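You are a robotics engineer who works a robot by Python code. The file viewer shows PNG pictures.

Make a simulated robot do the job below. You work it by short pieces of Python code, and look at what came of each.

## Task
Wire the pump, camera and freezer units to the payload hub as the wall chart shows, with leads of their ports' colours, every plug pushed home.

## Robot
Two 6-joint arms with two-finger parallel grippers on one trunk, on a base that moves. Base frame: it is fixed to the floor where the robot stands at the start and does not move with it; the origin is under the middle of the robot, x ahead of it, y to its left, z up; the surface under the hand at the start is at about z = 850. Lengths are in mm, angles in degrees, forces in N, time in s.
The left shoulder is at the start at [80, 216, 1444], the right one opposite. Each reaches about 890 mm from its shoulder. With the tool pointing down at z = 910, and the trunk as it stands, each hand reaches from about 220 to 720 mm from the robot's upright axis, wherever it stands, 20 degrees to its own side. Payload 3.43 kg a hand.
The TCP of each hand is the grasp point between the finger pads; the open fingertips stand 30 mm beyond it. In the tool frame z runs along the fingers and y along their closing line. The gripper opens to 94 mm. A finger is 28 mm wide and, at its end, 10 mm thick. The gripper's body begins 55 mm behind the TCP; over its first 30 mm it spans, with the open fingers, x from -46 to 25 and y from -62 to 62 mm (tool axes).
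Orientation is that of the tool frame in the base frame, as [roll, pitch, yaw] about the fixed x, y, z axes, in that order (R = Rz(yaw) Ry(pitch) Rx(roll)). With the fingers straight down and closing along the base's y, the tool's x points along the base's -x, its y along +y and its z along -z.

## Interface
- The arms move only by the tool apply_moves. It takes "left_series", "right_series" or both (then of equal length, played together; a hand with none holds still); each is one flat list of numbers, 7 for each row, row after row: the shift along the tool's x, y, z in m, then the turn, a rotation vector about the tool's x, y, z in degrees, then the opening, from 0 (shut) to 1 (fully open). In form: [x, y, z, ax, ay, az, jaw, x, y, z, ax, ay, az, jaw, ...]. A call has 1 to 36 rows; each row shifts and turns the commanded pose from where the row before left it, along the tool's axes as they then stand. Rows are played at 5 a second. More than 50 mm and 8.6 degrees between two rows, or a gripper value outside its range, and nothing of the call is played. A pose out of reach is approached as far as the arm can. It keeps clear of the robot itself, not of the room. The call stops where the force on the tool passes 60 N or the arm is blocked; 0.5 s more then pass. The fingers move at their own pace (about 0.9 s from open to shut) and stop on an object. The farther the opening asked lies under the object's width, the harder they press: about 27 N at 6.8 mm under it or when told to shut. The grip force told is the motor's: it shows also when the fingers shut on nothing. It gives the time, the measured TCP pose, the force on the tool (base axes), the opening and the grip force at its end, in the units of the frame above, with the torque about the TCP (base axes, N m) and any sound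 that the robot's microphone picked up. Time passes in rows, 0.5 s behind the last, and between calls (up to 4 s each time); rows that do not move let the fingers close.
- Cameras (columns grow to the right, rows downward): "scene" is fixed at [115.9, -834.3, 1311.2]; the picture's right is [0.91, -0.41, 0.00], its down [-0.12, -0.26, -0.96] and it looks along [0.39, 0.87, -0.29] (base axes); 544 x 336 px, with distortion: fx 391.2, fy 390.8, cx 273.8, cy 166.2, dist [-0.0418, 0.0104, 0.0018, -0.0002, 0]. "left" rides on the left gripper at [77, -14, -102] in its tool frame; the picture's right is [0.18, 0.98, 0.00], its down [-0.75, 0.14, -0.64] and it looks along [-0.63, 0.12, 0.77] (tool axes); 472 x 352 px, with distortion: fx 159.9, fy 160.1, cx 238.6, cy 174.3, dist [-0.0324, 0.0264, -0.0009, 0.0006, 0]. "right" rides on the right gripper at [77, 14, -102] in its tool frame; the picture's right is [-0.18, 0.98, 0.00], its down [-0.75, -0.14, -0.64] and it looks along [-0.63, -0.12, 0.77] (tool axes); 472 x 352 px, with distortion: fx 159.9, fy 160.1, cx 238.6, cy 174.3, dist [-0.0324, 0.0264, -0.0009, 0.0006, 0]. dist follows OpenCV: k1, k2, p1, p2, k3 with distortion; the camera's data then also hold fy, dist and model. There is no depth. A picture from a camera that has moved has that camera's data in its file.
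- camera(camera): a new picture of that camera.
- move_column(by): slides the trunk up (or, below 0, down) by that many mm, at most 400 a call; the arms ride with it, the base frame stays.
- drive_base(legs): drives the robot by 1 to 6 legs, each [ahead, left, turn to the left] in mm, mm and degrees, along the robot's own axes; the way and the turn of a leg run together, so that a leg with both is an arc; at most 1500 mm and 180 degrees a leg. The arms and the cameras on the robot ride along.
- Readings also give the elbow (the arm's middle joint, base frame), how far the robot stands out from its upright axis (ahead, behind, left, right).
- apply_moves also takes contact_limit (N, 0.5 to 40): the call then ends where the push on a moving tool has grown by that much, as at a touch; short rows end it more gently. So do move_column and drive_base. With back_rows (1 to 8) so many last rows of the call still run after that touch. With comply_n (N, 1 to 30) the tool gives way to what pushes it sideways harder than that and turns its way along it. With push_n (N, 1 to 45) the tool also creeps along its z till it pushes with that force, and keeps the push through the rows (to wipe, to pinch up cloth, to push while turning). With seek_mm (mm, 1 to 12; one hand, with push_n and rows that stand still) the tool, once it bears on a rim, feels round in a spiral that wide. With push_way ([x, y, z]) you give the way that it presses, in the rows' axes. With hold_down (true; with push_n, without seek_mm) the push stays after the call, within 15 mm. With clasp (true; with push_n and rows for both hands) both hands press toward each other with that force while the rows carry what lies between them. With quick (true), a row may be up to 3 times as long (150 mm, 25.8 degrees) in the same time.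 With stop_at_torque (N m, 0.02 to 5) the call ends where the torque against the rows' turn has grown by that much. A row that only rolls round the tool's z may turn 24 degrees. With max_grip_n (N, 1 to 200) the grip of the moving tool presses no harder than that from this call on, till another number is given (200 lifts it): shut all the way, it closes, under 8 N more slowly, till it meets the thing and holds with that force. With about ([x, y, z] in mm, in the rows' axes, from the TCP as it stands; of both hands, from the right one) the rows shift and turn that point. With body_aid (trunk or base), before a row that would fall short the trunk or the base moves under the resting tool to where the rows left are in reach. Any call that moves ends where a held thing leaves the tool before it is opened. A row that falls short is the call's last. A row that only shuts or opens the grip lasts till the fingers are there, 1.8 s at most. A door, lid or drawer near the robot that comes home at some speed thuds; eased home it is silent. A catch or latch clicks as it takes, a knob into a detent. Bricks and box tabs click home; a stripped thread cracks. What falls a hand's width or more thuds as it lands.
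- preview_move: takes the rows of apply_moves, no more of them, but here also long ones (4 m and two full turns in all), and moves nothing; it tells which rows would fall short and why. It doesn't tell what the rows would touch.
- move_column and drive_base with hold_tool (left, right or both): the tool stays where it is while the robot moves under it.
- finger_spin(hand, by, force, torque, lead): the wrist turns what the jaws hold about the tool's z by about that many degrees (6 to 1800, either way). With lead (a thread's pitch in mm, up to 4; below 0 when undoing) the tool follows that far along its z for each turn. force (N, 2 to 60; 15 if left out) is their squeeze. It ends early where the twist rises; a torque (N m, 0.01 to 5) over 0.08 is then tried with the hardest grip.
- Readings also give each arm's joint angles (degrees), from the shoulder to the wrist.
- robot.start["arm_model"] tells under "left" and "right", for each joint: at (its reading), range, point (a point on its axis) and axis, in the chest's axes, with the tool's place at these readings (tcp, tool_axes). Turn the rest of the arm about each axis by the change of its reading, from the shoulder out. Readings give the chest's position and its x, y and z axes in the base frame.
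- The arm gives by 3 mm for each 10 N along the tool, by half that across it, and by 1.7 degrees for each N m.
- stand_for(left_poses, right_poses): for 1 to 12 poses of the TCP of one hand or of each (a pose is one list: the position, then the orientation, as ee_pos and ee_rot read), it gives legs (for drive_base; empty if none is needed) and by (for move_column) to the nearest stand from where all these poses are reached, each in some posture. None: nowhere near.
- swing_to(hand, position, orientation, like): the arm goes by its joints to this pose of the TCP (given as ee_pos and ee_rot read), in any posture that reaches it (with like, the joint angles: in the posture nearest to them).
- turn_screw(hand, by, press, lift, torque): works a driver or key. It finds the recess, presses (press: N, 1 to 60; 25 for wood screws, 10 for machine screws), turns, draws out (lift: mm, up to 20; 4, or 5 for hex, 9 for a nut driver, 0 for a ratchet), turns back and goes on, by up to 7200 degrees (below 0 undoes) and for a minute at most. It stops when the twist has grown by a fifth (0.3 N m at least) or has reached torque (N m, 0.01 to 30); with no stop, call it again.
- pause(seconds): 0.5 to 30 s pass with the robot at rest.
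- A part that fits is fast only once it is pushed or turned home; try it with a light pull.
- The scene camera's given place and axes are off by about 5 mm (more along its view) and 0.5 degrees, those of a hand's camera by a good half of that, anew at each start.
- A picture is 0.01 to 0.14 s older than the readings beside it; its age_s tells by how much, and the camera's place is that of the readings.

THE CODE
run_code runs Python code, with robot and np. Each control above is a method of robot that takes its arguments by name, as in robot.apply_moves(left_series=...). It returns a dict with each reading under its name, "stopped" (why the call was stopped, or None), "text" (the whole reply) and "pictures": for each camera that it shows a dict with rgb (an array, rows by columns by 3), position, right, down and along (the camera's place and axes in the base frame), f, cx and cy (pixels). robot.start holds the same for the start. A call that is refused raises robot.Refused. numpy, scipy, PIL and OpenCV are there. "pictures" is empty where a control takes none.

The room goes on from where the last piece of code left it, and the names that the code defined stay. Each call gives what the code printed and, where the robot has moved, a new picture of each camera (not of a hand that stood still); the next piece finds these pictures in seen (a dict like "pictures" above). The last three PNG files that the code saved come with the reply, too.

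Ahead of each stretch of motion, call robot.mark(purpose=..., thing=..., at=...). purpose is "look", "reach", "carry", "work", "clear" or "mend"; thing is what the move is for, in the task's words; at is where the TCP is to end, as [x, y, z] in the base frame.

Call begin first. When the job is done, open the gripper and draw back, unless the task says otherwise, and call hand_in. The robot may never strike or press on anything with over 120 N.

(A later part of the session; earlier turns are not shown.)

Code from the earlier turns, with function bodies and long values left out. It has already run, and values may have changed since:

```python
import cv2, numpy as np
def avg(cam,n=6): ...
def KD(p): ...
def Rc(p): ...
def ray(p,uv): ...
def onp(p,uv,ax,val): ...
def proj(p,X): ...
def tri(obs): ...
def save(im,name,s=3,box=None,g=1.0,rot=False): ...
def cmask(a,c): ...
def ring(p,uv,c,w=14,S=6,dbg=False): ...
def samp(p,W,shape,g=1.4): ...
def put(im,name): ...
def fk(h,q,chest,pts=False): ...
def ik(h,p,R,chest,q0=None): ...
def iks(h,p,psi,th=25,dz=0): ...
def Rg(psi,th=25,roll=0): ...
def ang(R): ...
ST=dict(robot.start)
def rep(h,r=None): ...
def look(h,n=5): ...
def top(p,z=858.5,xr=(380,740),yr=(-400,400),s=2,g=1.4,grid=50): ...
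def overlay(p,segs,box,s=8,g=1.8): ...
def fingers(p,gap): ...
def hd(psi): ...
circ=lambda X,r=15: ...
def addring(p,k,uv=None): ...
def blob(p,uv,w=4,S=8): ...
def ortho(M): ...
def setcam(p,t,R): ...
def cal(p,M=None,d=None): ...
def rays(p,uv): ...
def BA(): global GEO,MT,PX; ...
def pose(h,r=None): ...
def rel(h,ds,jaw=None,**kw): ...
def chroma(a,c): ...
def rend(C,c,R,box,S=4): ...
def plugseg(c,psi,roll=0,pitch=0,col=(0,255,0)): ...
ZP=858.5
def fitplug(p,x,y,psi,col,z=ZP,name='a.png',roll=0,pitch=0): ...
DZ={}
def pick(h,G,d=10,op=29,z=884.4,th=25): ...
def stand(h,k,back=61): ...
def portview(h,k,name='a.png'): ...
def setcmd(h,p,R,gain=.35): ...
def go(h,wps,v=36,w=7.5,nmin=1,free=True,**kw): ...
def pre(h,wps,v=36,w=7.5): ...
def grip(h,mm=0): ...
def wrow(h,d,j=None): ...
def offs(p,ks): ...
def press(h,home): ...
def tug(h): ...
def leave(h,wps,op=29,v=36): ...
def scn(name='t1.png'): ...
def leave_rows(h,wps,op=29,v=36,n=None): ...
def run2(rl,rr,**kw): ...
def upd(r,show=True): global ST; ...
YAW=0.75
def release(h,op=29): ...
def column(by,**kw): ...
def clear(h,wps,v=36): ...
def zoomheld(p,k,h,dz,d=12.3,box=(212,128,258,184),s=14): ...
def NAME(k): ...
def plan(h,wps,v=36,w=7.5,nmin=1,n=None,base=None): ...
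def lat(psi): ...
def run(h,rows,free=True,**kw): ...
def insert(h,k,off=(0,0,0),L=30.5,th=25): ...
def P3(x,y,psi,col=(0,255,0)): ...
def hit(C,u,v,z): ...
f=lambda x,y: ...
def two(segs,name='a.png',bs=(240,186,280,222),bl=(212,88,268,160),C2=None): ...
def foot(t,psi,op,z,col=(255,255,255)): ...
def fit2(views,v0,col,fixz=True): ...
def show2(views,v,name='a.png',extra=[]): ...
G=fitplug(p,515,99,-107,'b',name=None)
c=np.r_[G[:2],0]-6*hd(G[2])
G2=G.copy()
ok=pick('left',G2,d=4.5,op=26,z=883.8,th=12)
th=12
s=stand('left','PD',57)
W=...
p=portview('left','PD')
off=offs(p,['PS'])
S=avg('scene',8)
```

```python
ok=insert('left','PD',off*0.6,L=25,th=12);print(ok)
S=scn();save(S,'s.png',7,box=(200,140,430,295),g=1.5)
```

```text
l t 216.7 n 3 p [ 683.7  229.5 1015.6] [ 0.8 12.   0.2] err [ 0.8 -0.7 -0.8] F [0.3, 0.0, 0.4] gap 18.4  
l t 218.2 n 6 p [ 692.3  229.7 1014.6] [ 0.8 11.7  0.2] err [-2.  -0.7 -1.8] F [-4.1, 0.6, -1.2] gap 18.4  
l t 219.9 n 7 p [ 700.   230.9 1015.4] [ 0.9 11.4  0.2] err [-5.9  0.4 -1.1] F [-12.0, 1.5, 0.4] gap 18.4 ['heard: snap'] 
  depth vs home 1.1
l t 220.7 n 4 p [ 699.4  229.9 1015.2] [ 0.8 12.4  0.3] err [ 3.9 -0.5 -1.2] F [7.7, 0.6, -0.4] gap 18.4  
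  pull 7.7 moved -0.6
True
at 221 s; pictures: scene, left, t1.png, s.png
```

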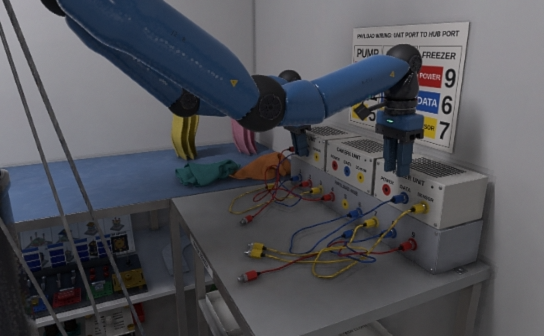

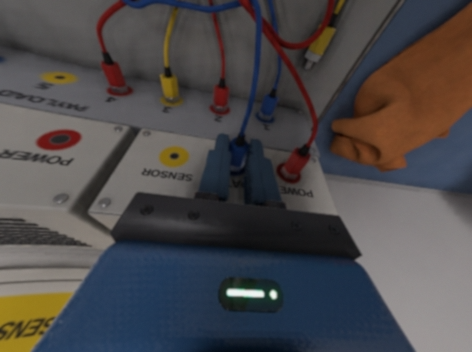

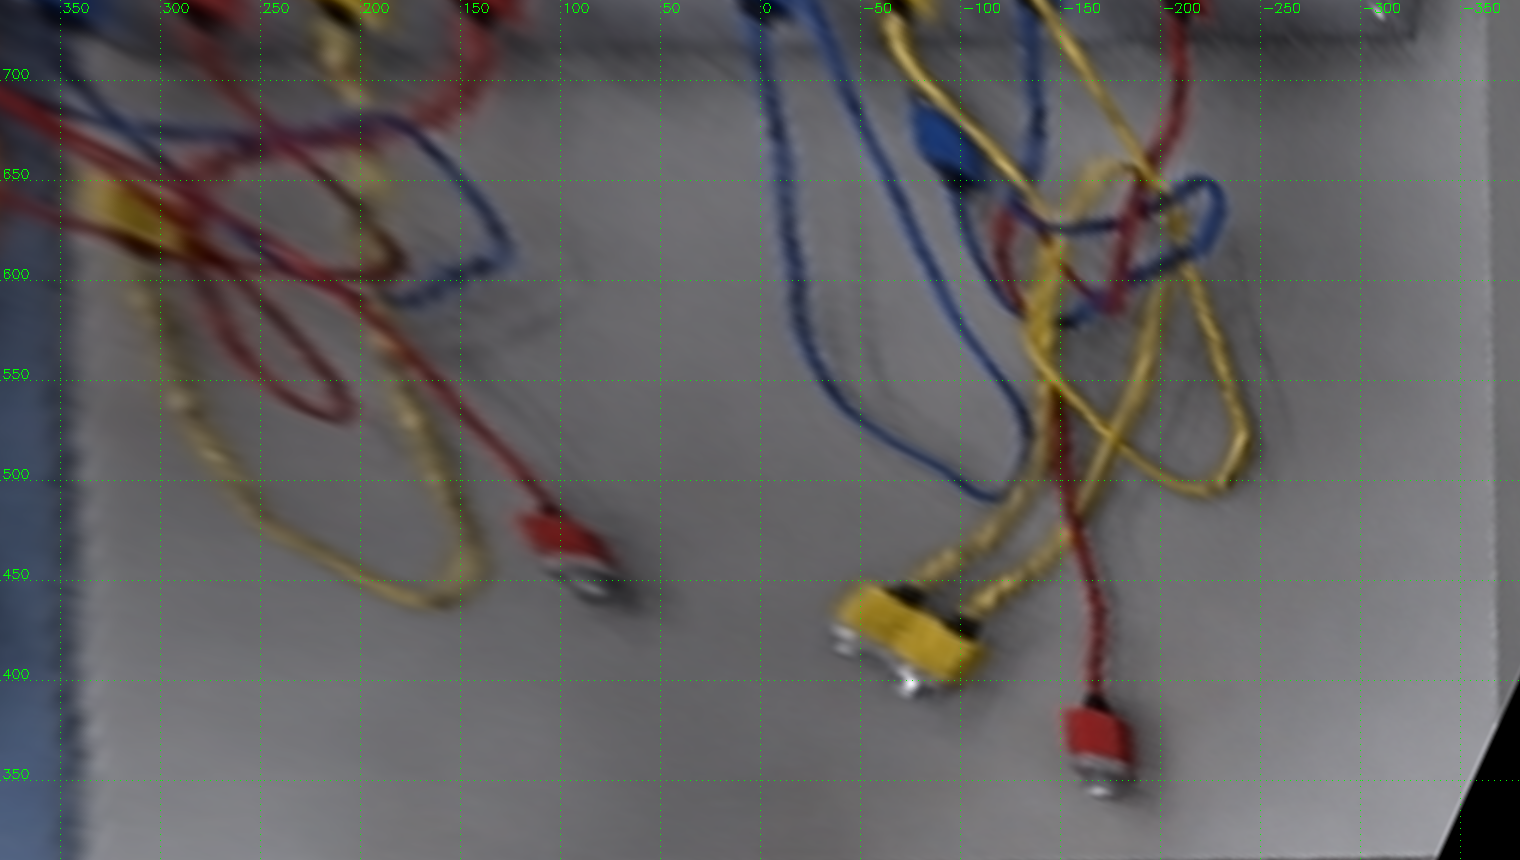

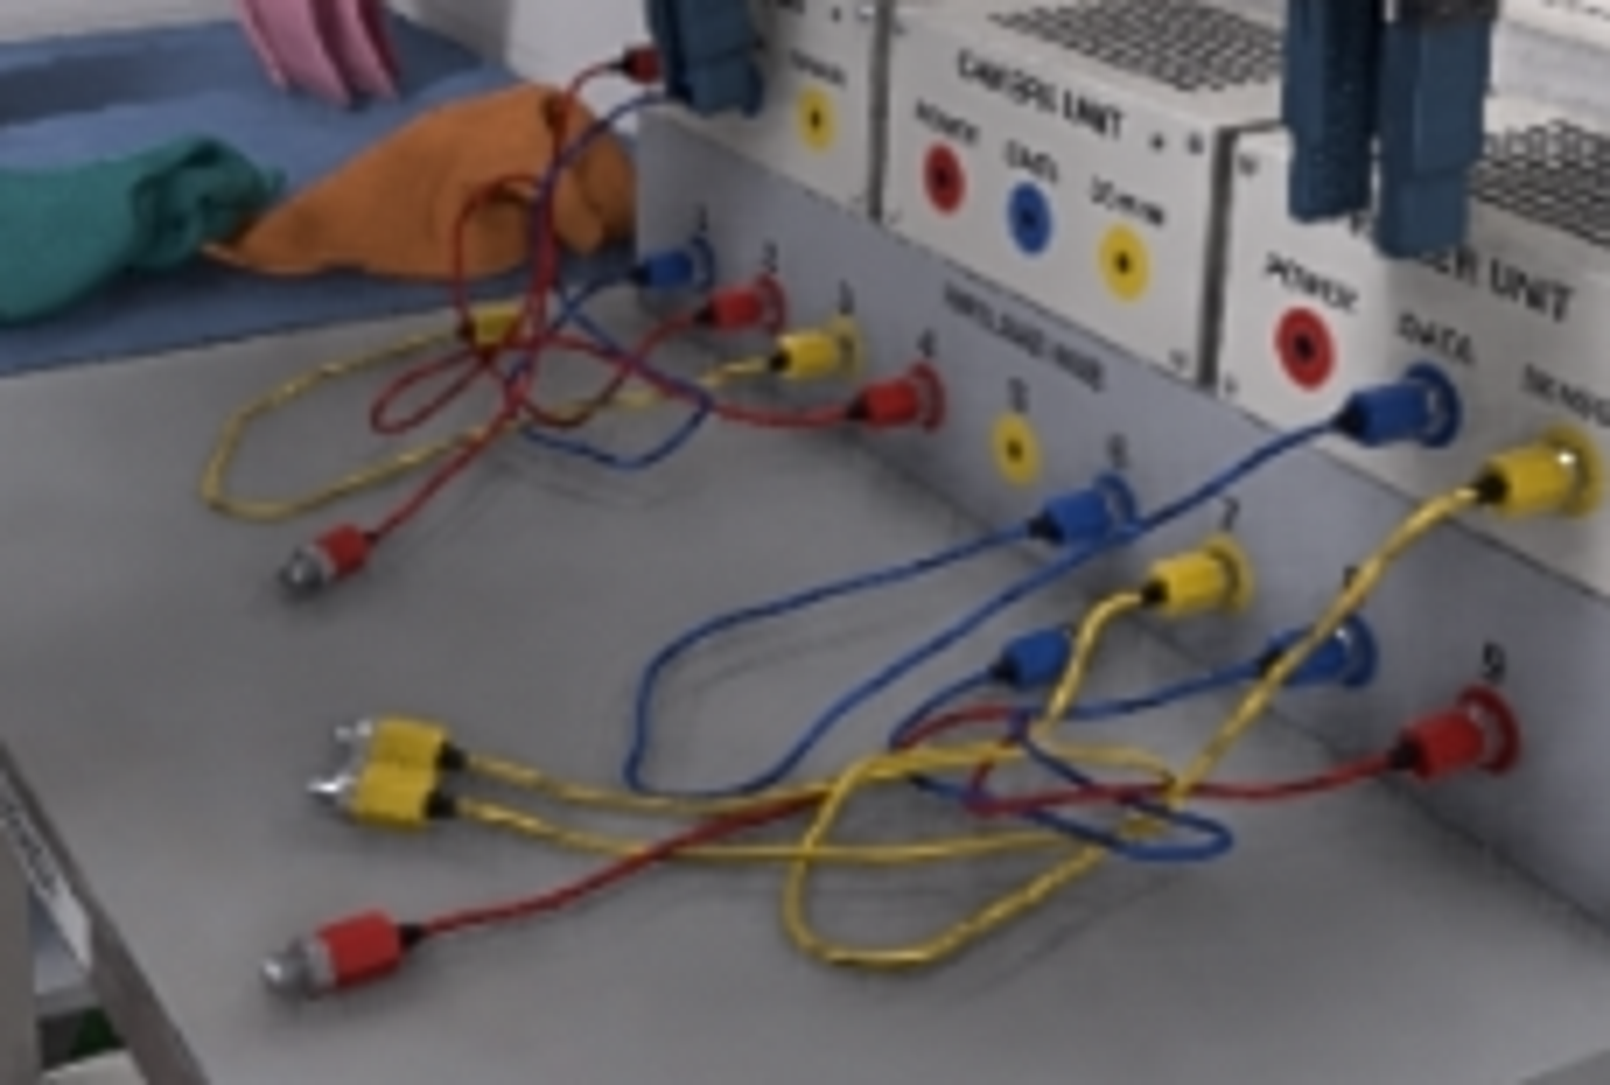

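```python
W=[((640,-200,1070),(20,6),29),((540,-150,1020),(75,12),None),((465,-90,960),(125,22),None),((438,-68,922),(140,25),None)]
pre('right',W)
for p_,a_,_ in W+[((436,-66,884),(140,25),None)]:
    q,e=ik('right',np.array(p_,float),Rg(*a_),np.array(ST['chest position']));print(np.round(p_),a_,q.round(),round(e,1))
```

```text
20 every row is in reach
[ 640 -200 1070] (20, 6) [  -1.   35.   82.    2. -111.  -18.] 0.0
[ 540 -150 1020] (75, 12) [  -3.   18.   99.   12. -113.  -67.] 0.0
[465 -90 960] (125, 22) [  -8.   13.   93.   22. -115. -109.] 0.0
[438 -68 922] (140, 25) [ -12.   12.   87.   21. -113. -122.] 0.0
[436 -66 884] (140, 25) [ -13.   12.   80.   21. -107. -124.] 0.0
at 221 s; pictures: scene
```

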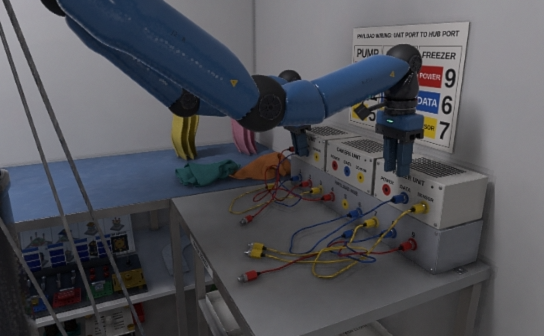

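```python
robot.mark(purpose='clear',thing='blue plug in the pump data port',at=[float(x) for x in pose('left')[0]])
release('left',29)
W=[((640,-200,1070),(20,5),28),((540,-150,1015),(75,10),None),((465,-90,955),(125,19),None),((437,-68,920),(140,24),None)]
robot.mark(purpose='reach',thing='yellow plug for hub port 5',at=[436,-66,884])
go('right',W)
p=look('right',10);save(p,'l.png',3,g=1.3);put(top(cal(p),xr=(380,500),yr=(-140,-20),s=8,g=1.4,grid=20),'t1.png')
GA=fitplug(p,428,-60,140,'y',name='a.png');GB=fitplug(p,412,-88,140,'y',name=None)
```

```text
l t 221.5 n 2 p [ 696.9  230.  1015.5] [ 0.9 12.1 -0.3] err [-2.5 -0.4 -1. ] F [0.2, -0.1, 0.1] gap 29.4  
r t 225.8 n 20 p [434.9 -68.8 920.5] [139.9  24.2   0.1] err [-2.1 -0.8  0.5] F [0.7, -0.7, 0.0] gap 28.0  
plug [434.6 -62.9 133.4] 0.0313
plug [417.6 -89.9 139.2] 0.032
at 226 s; pictures: scene, right, left, l.png, t1.png, a.png
```

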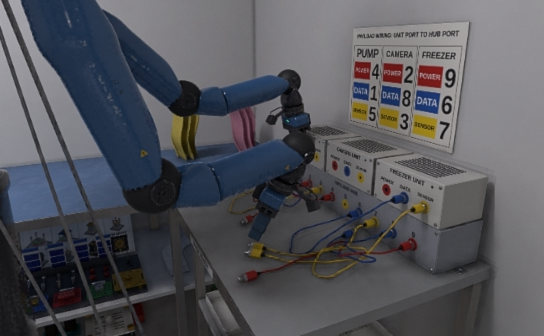

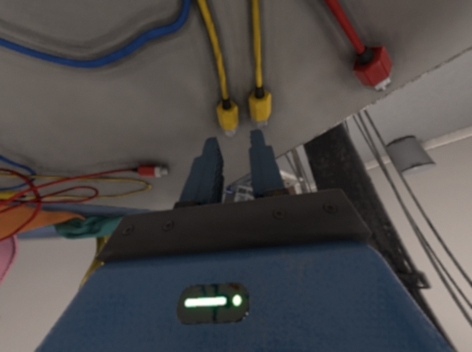

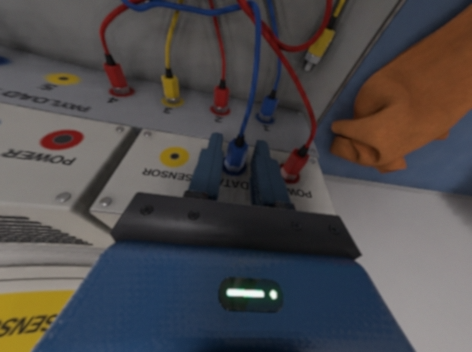

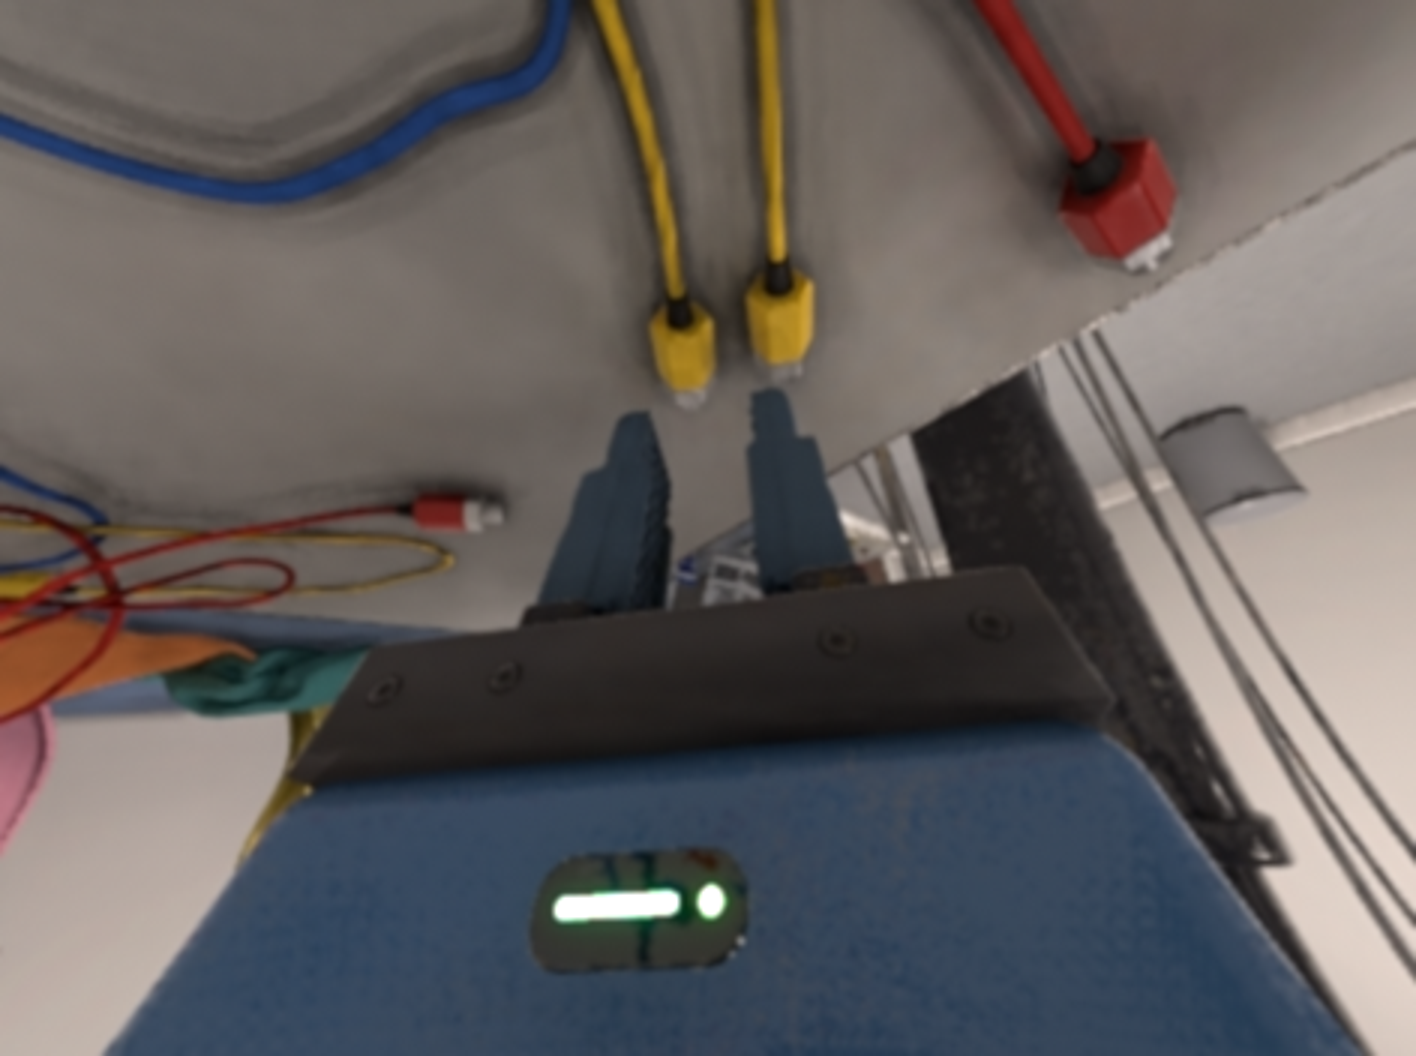

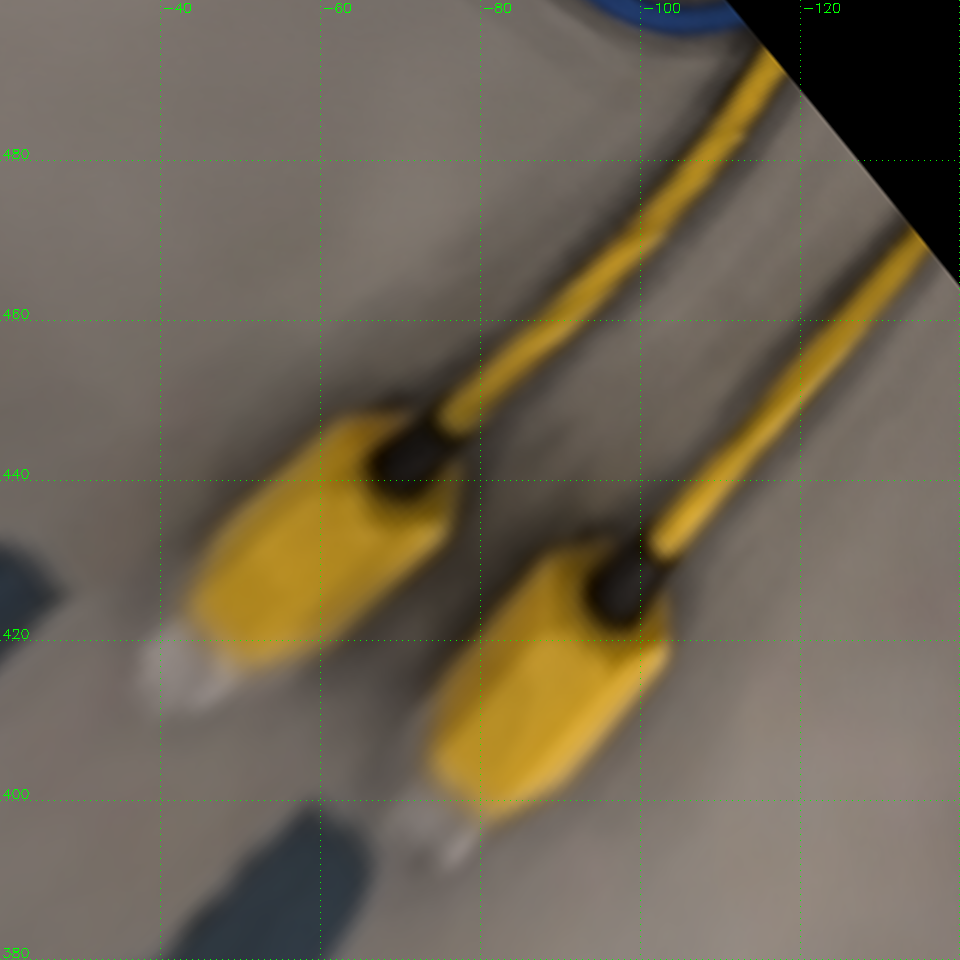

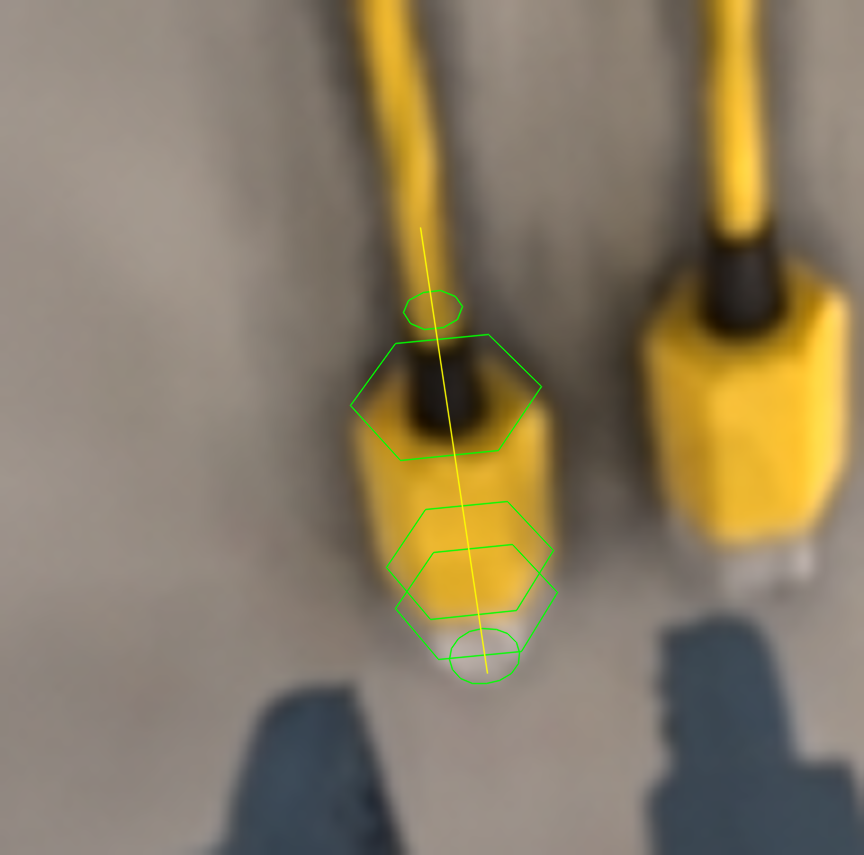

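```python
psi=136;c=np.r_[GA[:2],0]-9.5*hd(psi)-1.5*lat(psi)
go('right',[((c[0],c[1],902),(psi,25),24)],v=12)
p=look('right',10);GA=fitplug(p,*GA,'y',name=None);GB=fitplug(p,*GB,'y',name=None)
t=pose('right')[0]
print('lateral of A,B from TCP',(np.r_[GA[:2],0]-t)@lat(psi),(np.r_[GB[:2],0]-t)@lat(psi),'gap',ST['right_finger_gap'])
put(overlay(cal(p),P3(*GA)[:3]+P3(*GB)[:3]+foot(t+12*hd(psi),psi,24,858.5),(195,95,290,165),13,1.6),'a.png')
```

```text
r t 227.0 n 3 p [442.6 -68.3 901.5] [136.   24.9  -0. ] err [ 0.1  0.1 -0.5] F [-0.5, 0.1, -0.6] gap 24.4  
plug [435.6 -63.7 134. ] 0.0485
plug [418.3 -90.3 139.4] 0.0414
lateral of A,B from TCP 1.522584305885465 32.62570768677665 gap 24.4
at 227 s; pictures: scene, right, a.png
```

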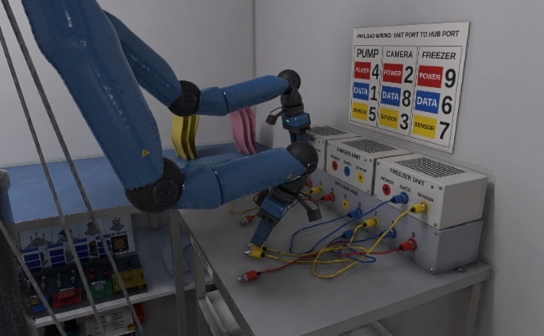

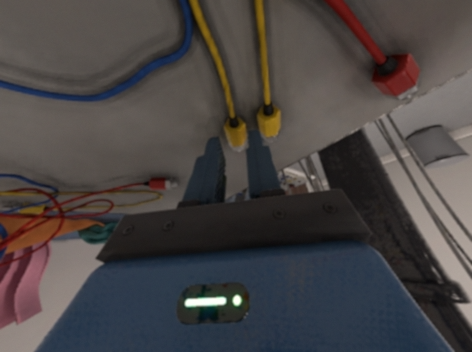

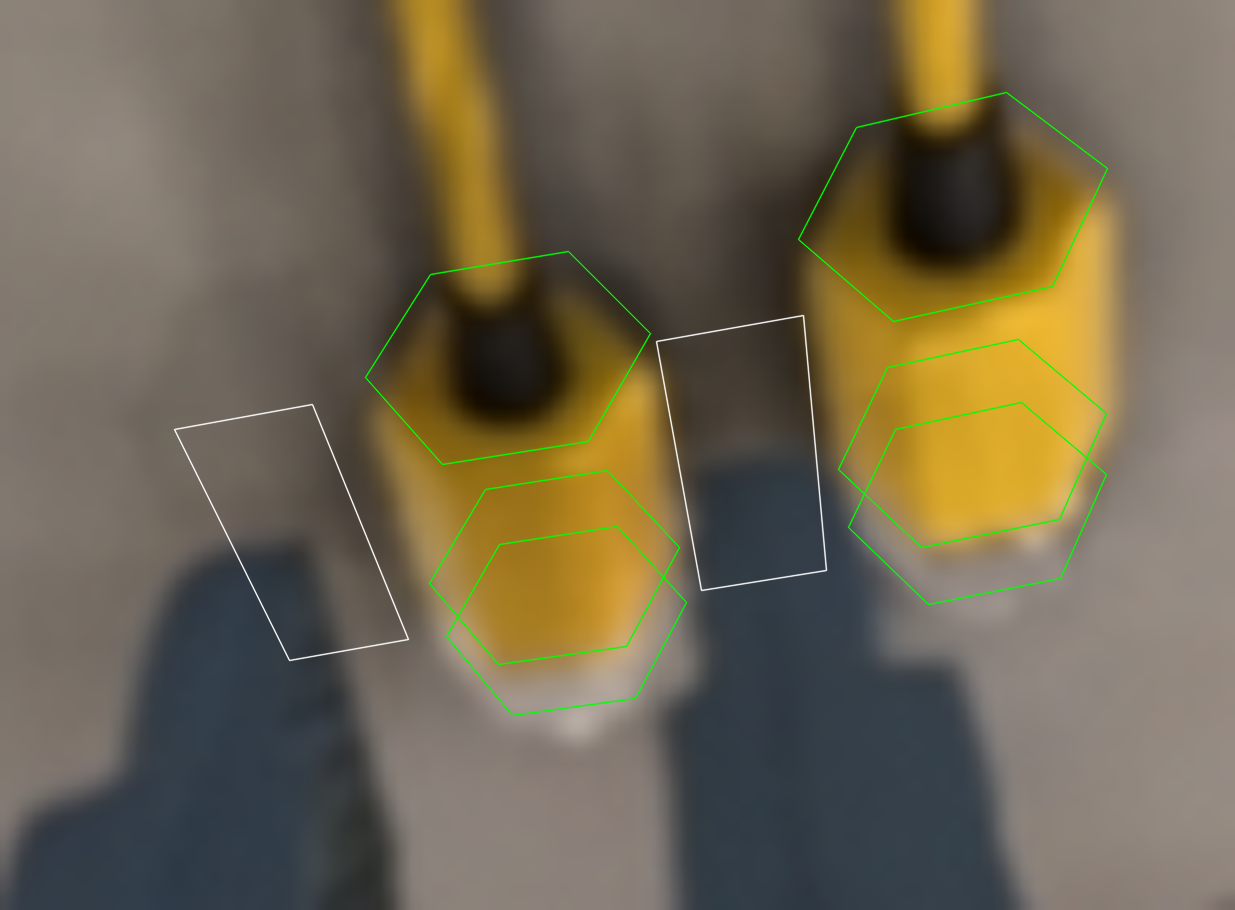

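```python
r=go('right',[((c[0],c[1],884.4),(psi,25),None)],v=4.5,contact_limit=7)
if not r['stopped'] and np.linalg.norm(r['right_force'])<6:
    z1=pose('right')[0][2];grip('right',0);DZ['right']=(z1+pose('right')[0][2])/2-ZP;print(DZ)
p=look('right');put(zoomheld(p,5,'right',DZ['right'],d=11.5,box=(205,115,275,175)),'a.png')
```

```text
r t 228.4 n 5 p [442.2 -68.3 883.6] [135.9  24.9   0. ] err [-0.3  0.1 -0.8] F [0.3, 0.4, -0.4] gap 24.4  
r t 229.2 n 1 p [442.7 -68.2 883.7] [136.   24.9  -0. ] err [ 0.4  0.2 -0.5] F [0.5, 0.7, -0.2] gap 18.1  
{'left': np.float64(25.742441840089555), 'right': np.float64(25.14256905393711)}
code9:7: RuntimeWarning: invalid value encountered in cast
  cv2.polylines(a,[np.round(uv).astype(np.int32)],False,col,1,cv2.LINE_AA)
at 229 s; pictures: scene, right, a.png
```

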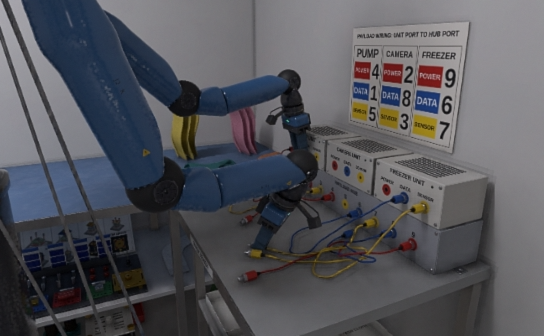

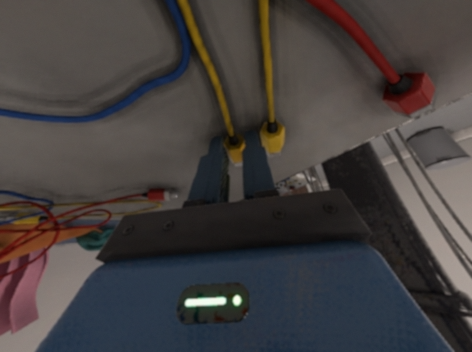

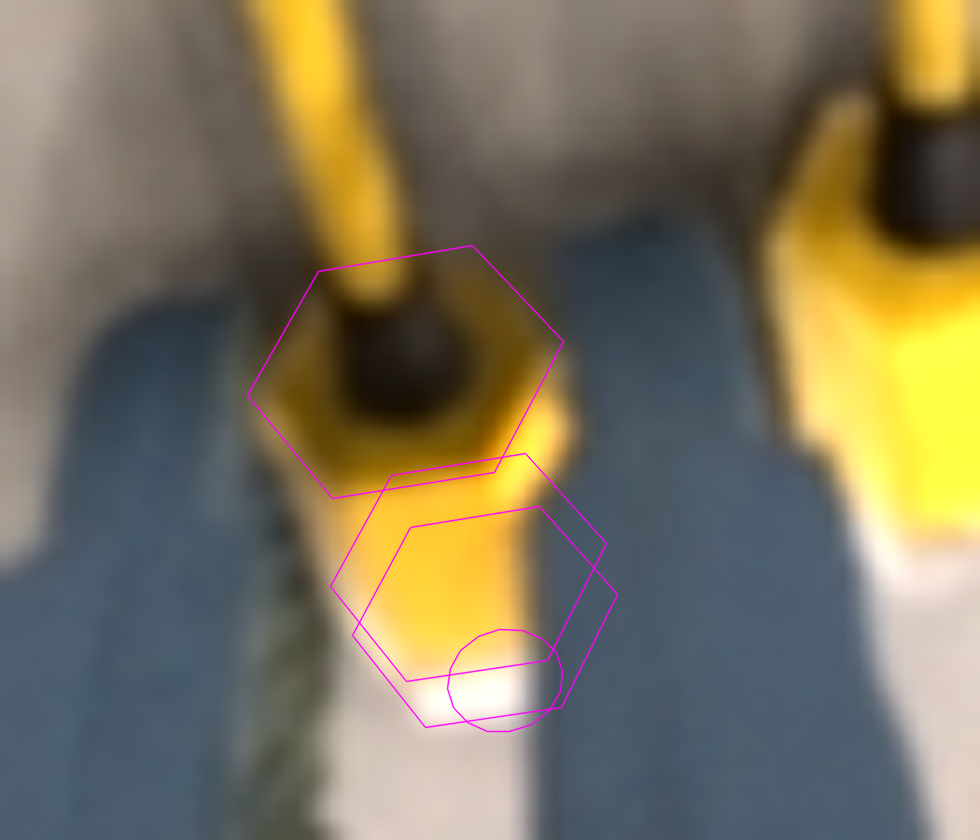

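```python
th=25;s=stand('right',5,62)
W=[((448,-66,912),(132,24),None),((495,-35,935),(95,22),None),((565,0,938),(45,24),None),((630,10,926),(6,25),None),(s+[0,0,1],(YAW,th),None)]
clear('right',W);pre('right',W)
robot.mark(purpose='carry',thing='yellow plug to hub port 5',at=[float(x) for x in s])
go('right',W,v=28)
p=portview('right',5);put(zoomheld(p,5,'right',DZ['right'],d=11.5),'b.png');S=scn()
```

```text
clear face 44 table 77 rows 20
20 every row is in reach
r t 233.9 n 21 p [665.   10.2 918.3] [ 1.  25.   0.3] err [0.3 0.7 0.9] F [1.0, -1.0, -0.1] gap 18.1
at 234 s; pictures: scene, right, a.png, b.png, t1.png
```

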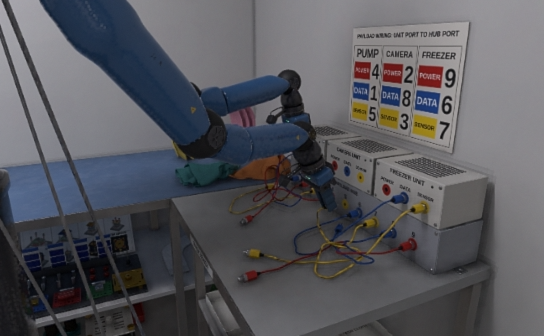

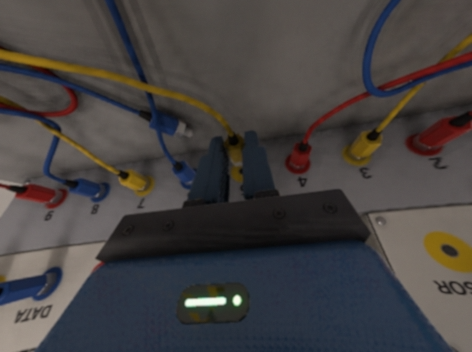

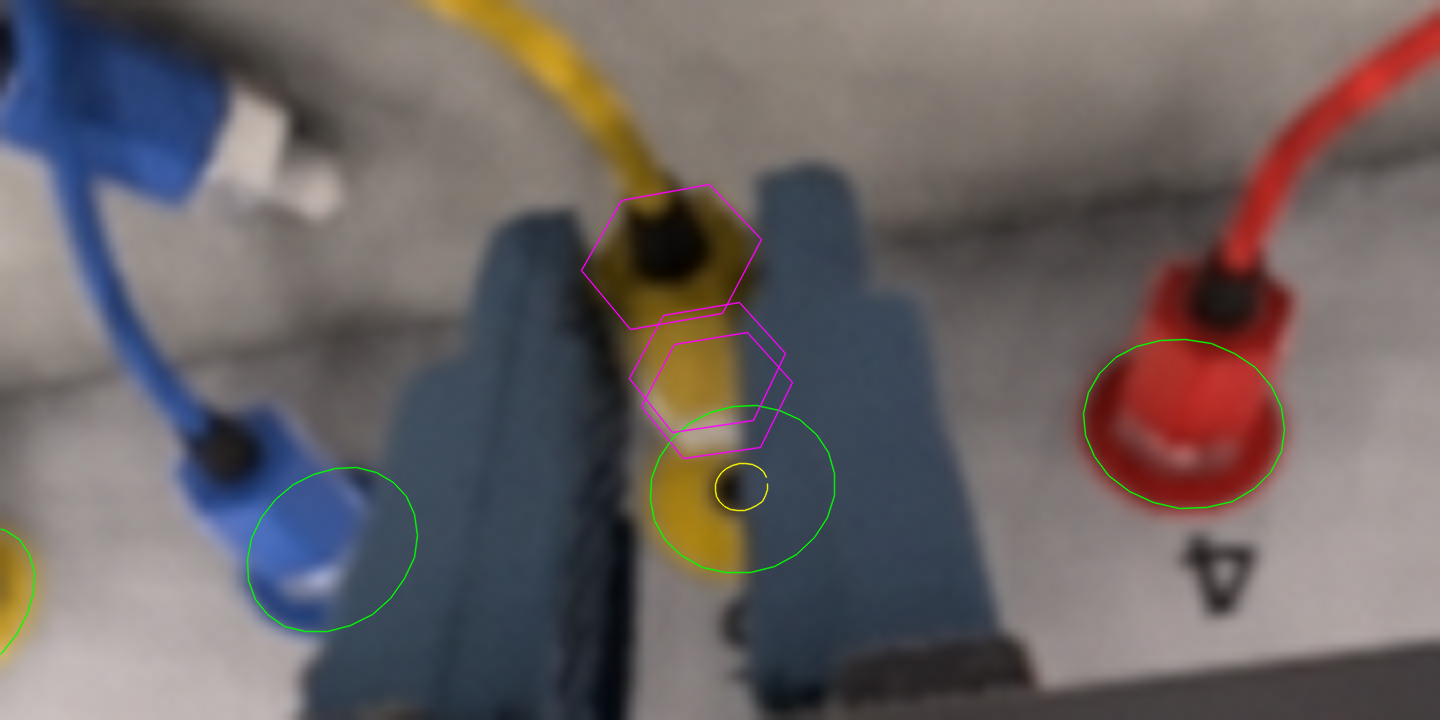

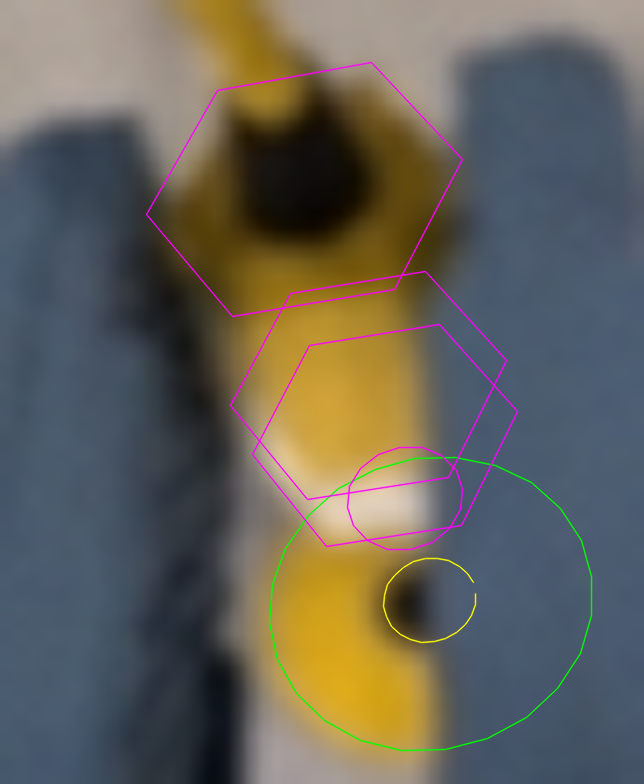

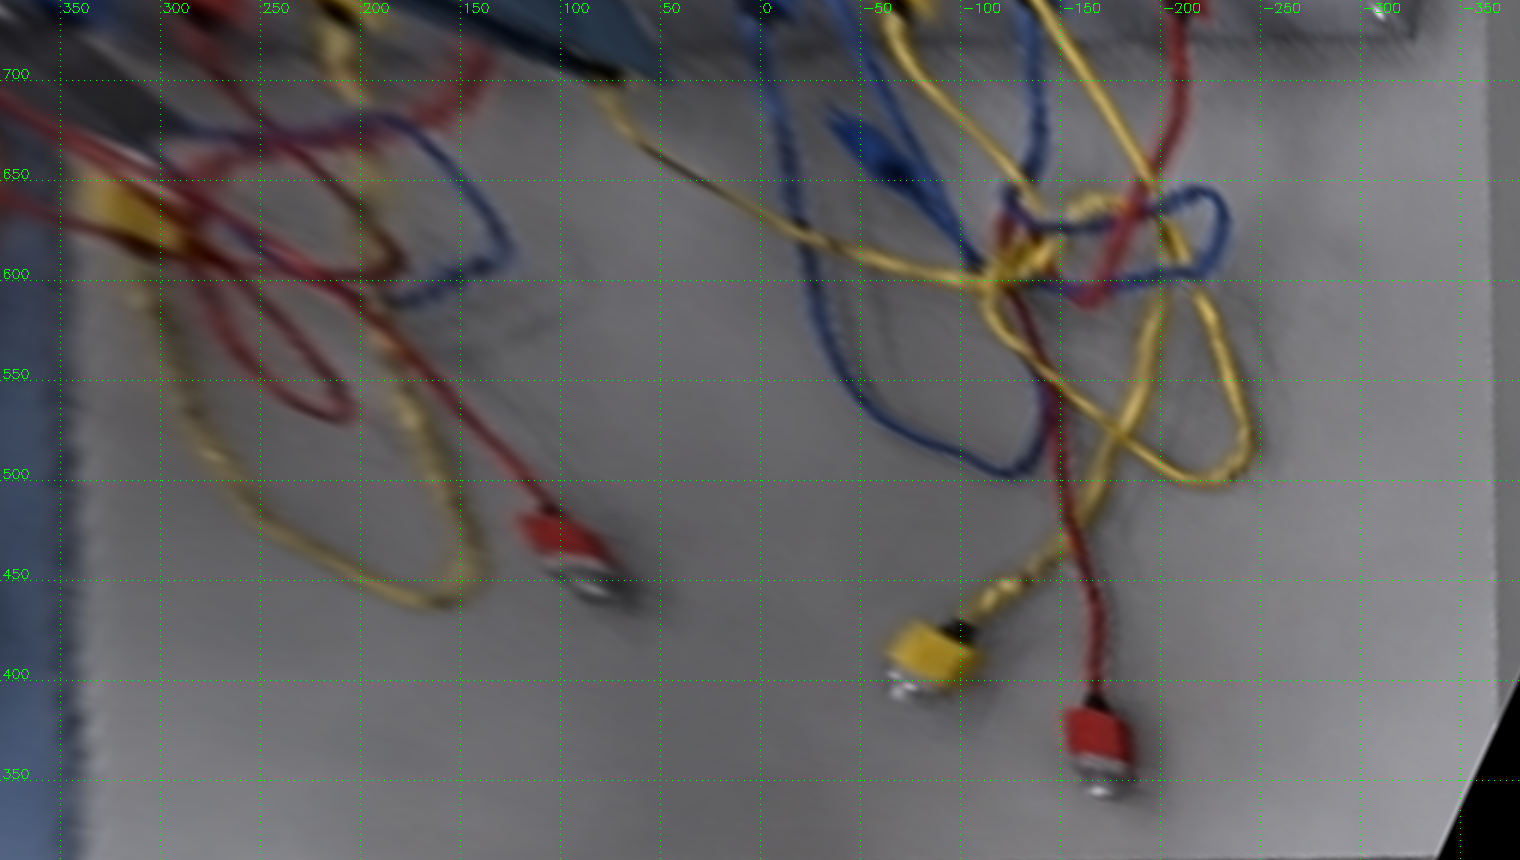

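```python
ok=insert('right',5,np.array([0,-0.3,0.5]),L=30.5,th=25);print(ok)
p=look('right');save(p,'l.png',3,g=1.4);S=avg('scene',10);save(S,'s.png',9,box=(260,180,430,290),g=1.5)
```

```text
r t 235.4 n 3 p [680.9  10.  917.6] [ 0.7 24.9  0.2] err [ 0.6  0.7 -0.3] F [-0.3, -0.7, -0.1] gap 18.1  
r t 237.0 n 6 p [688.7  10.3 916.9] [ 0.6 24.7 -0.1] err [-3.1  0.8 -1. ] F [-4.4, -1.1, -0.5] gap 18.1  
r t 238.7 n 7 p [696.1  10.4 917.2] [ 0.5 24.3 -0.2] err [-7.2  0.8 -0.6] F [-16.5, -2.2, 2.3] gap 18.1 ['heard: snap'] 
  depth vs home -0.2
r t 239.5 n 4 p [696.2   9.4 916.7] [ 0.7 25.2  0.1] err [ 4.6 -0.  -1.2] F [2.0, -0.3, -3.0] gap 18.1  
  pull 2.0 moved 0.1
False
at 240 s; pictures: scene, right, l.png, s.png
```

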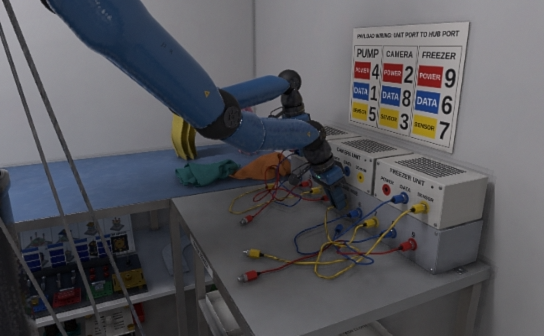

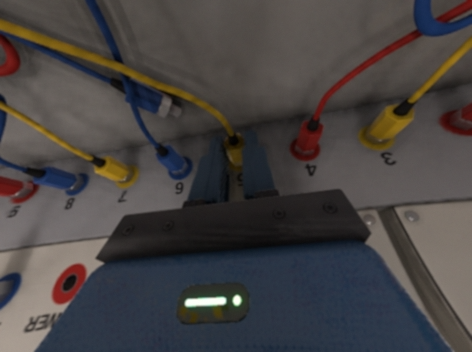

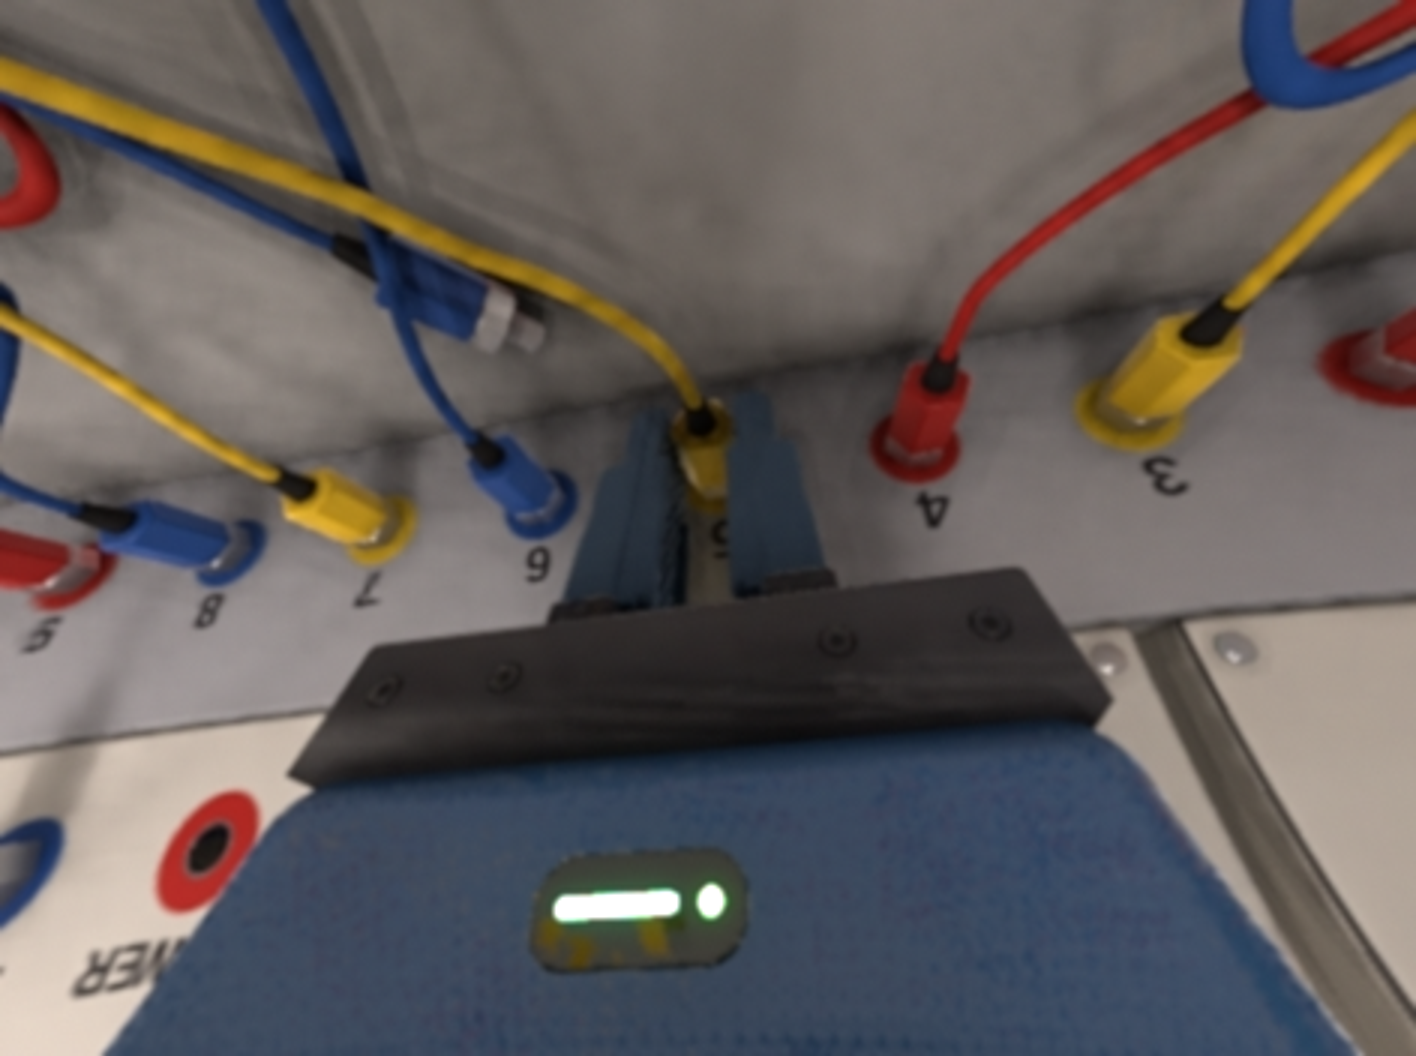

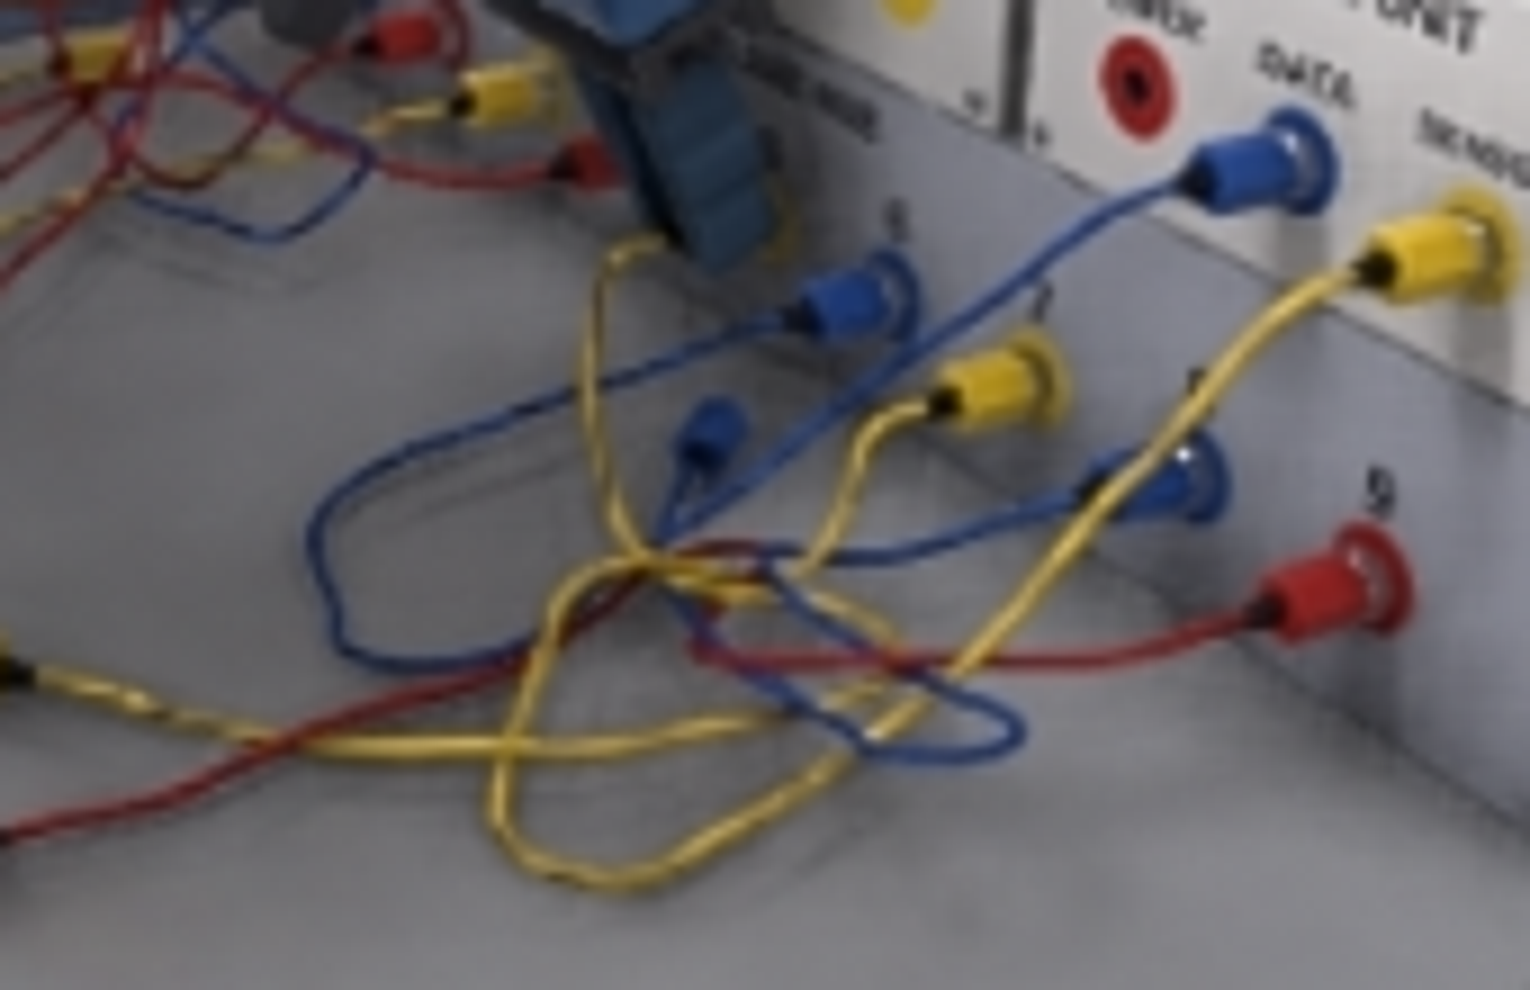

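```python
x0=pose('right')[0][0]
r=run('right',np.array([wrow('right',-1.1*hd(YAW))]*2),free=False);print('moved',pose('right')[0][0]-x0)
p=look('right',10);G=fitplug(p,668,-55,40,'b',name='a.png')
put(top(cal(p),xr=(590,740),yr=(-170,60),s=6,g=1.6,grid=20),'t1.png')
```

```text
r t 240.3 n 2 p [694.9  10.3 916.8] [ 0.7 25.6  0.1] err [ 5.5  0.9 -1. ] F [8.7, -0.7, -2.6] gap 18.1  
moved -1.3231906091745032
plug [663.3 -56.9  39.1] 0.0613
at 240 s; pictures: scene, a.png, t1.png
```

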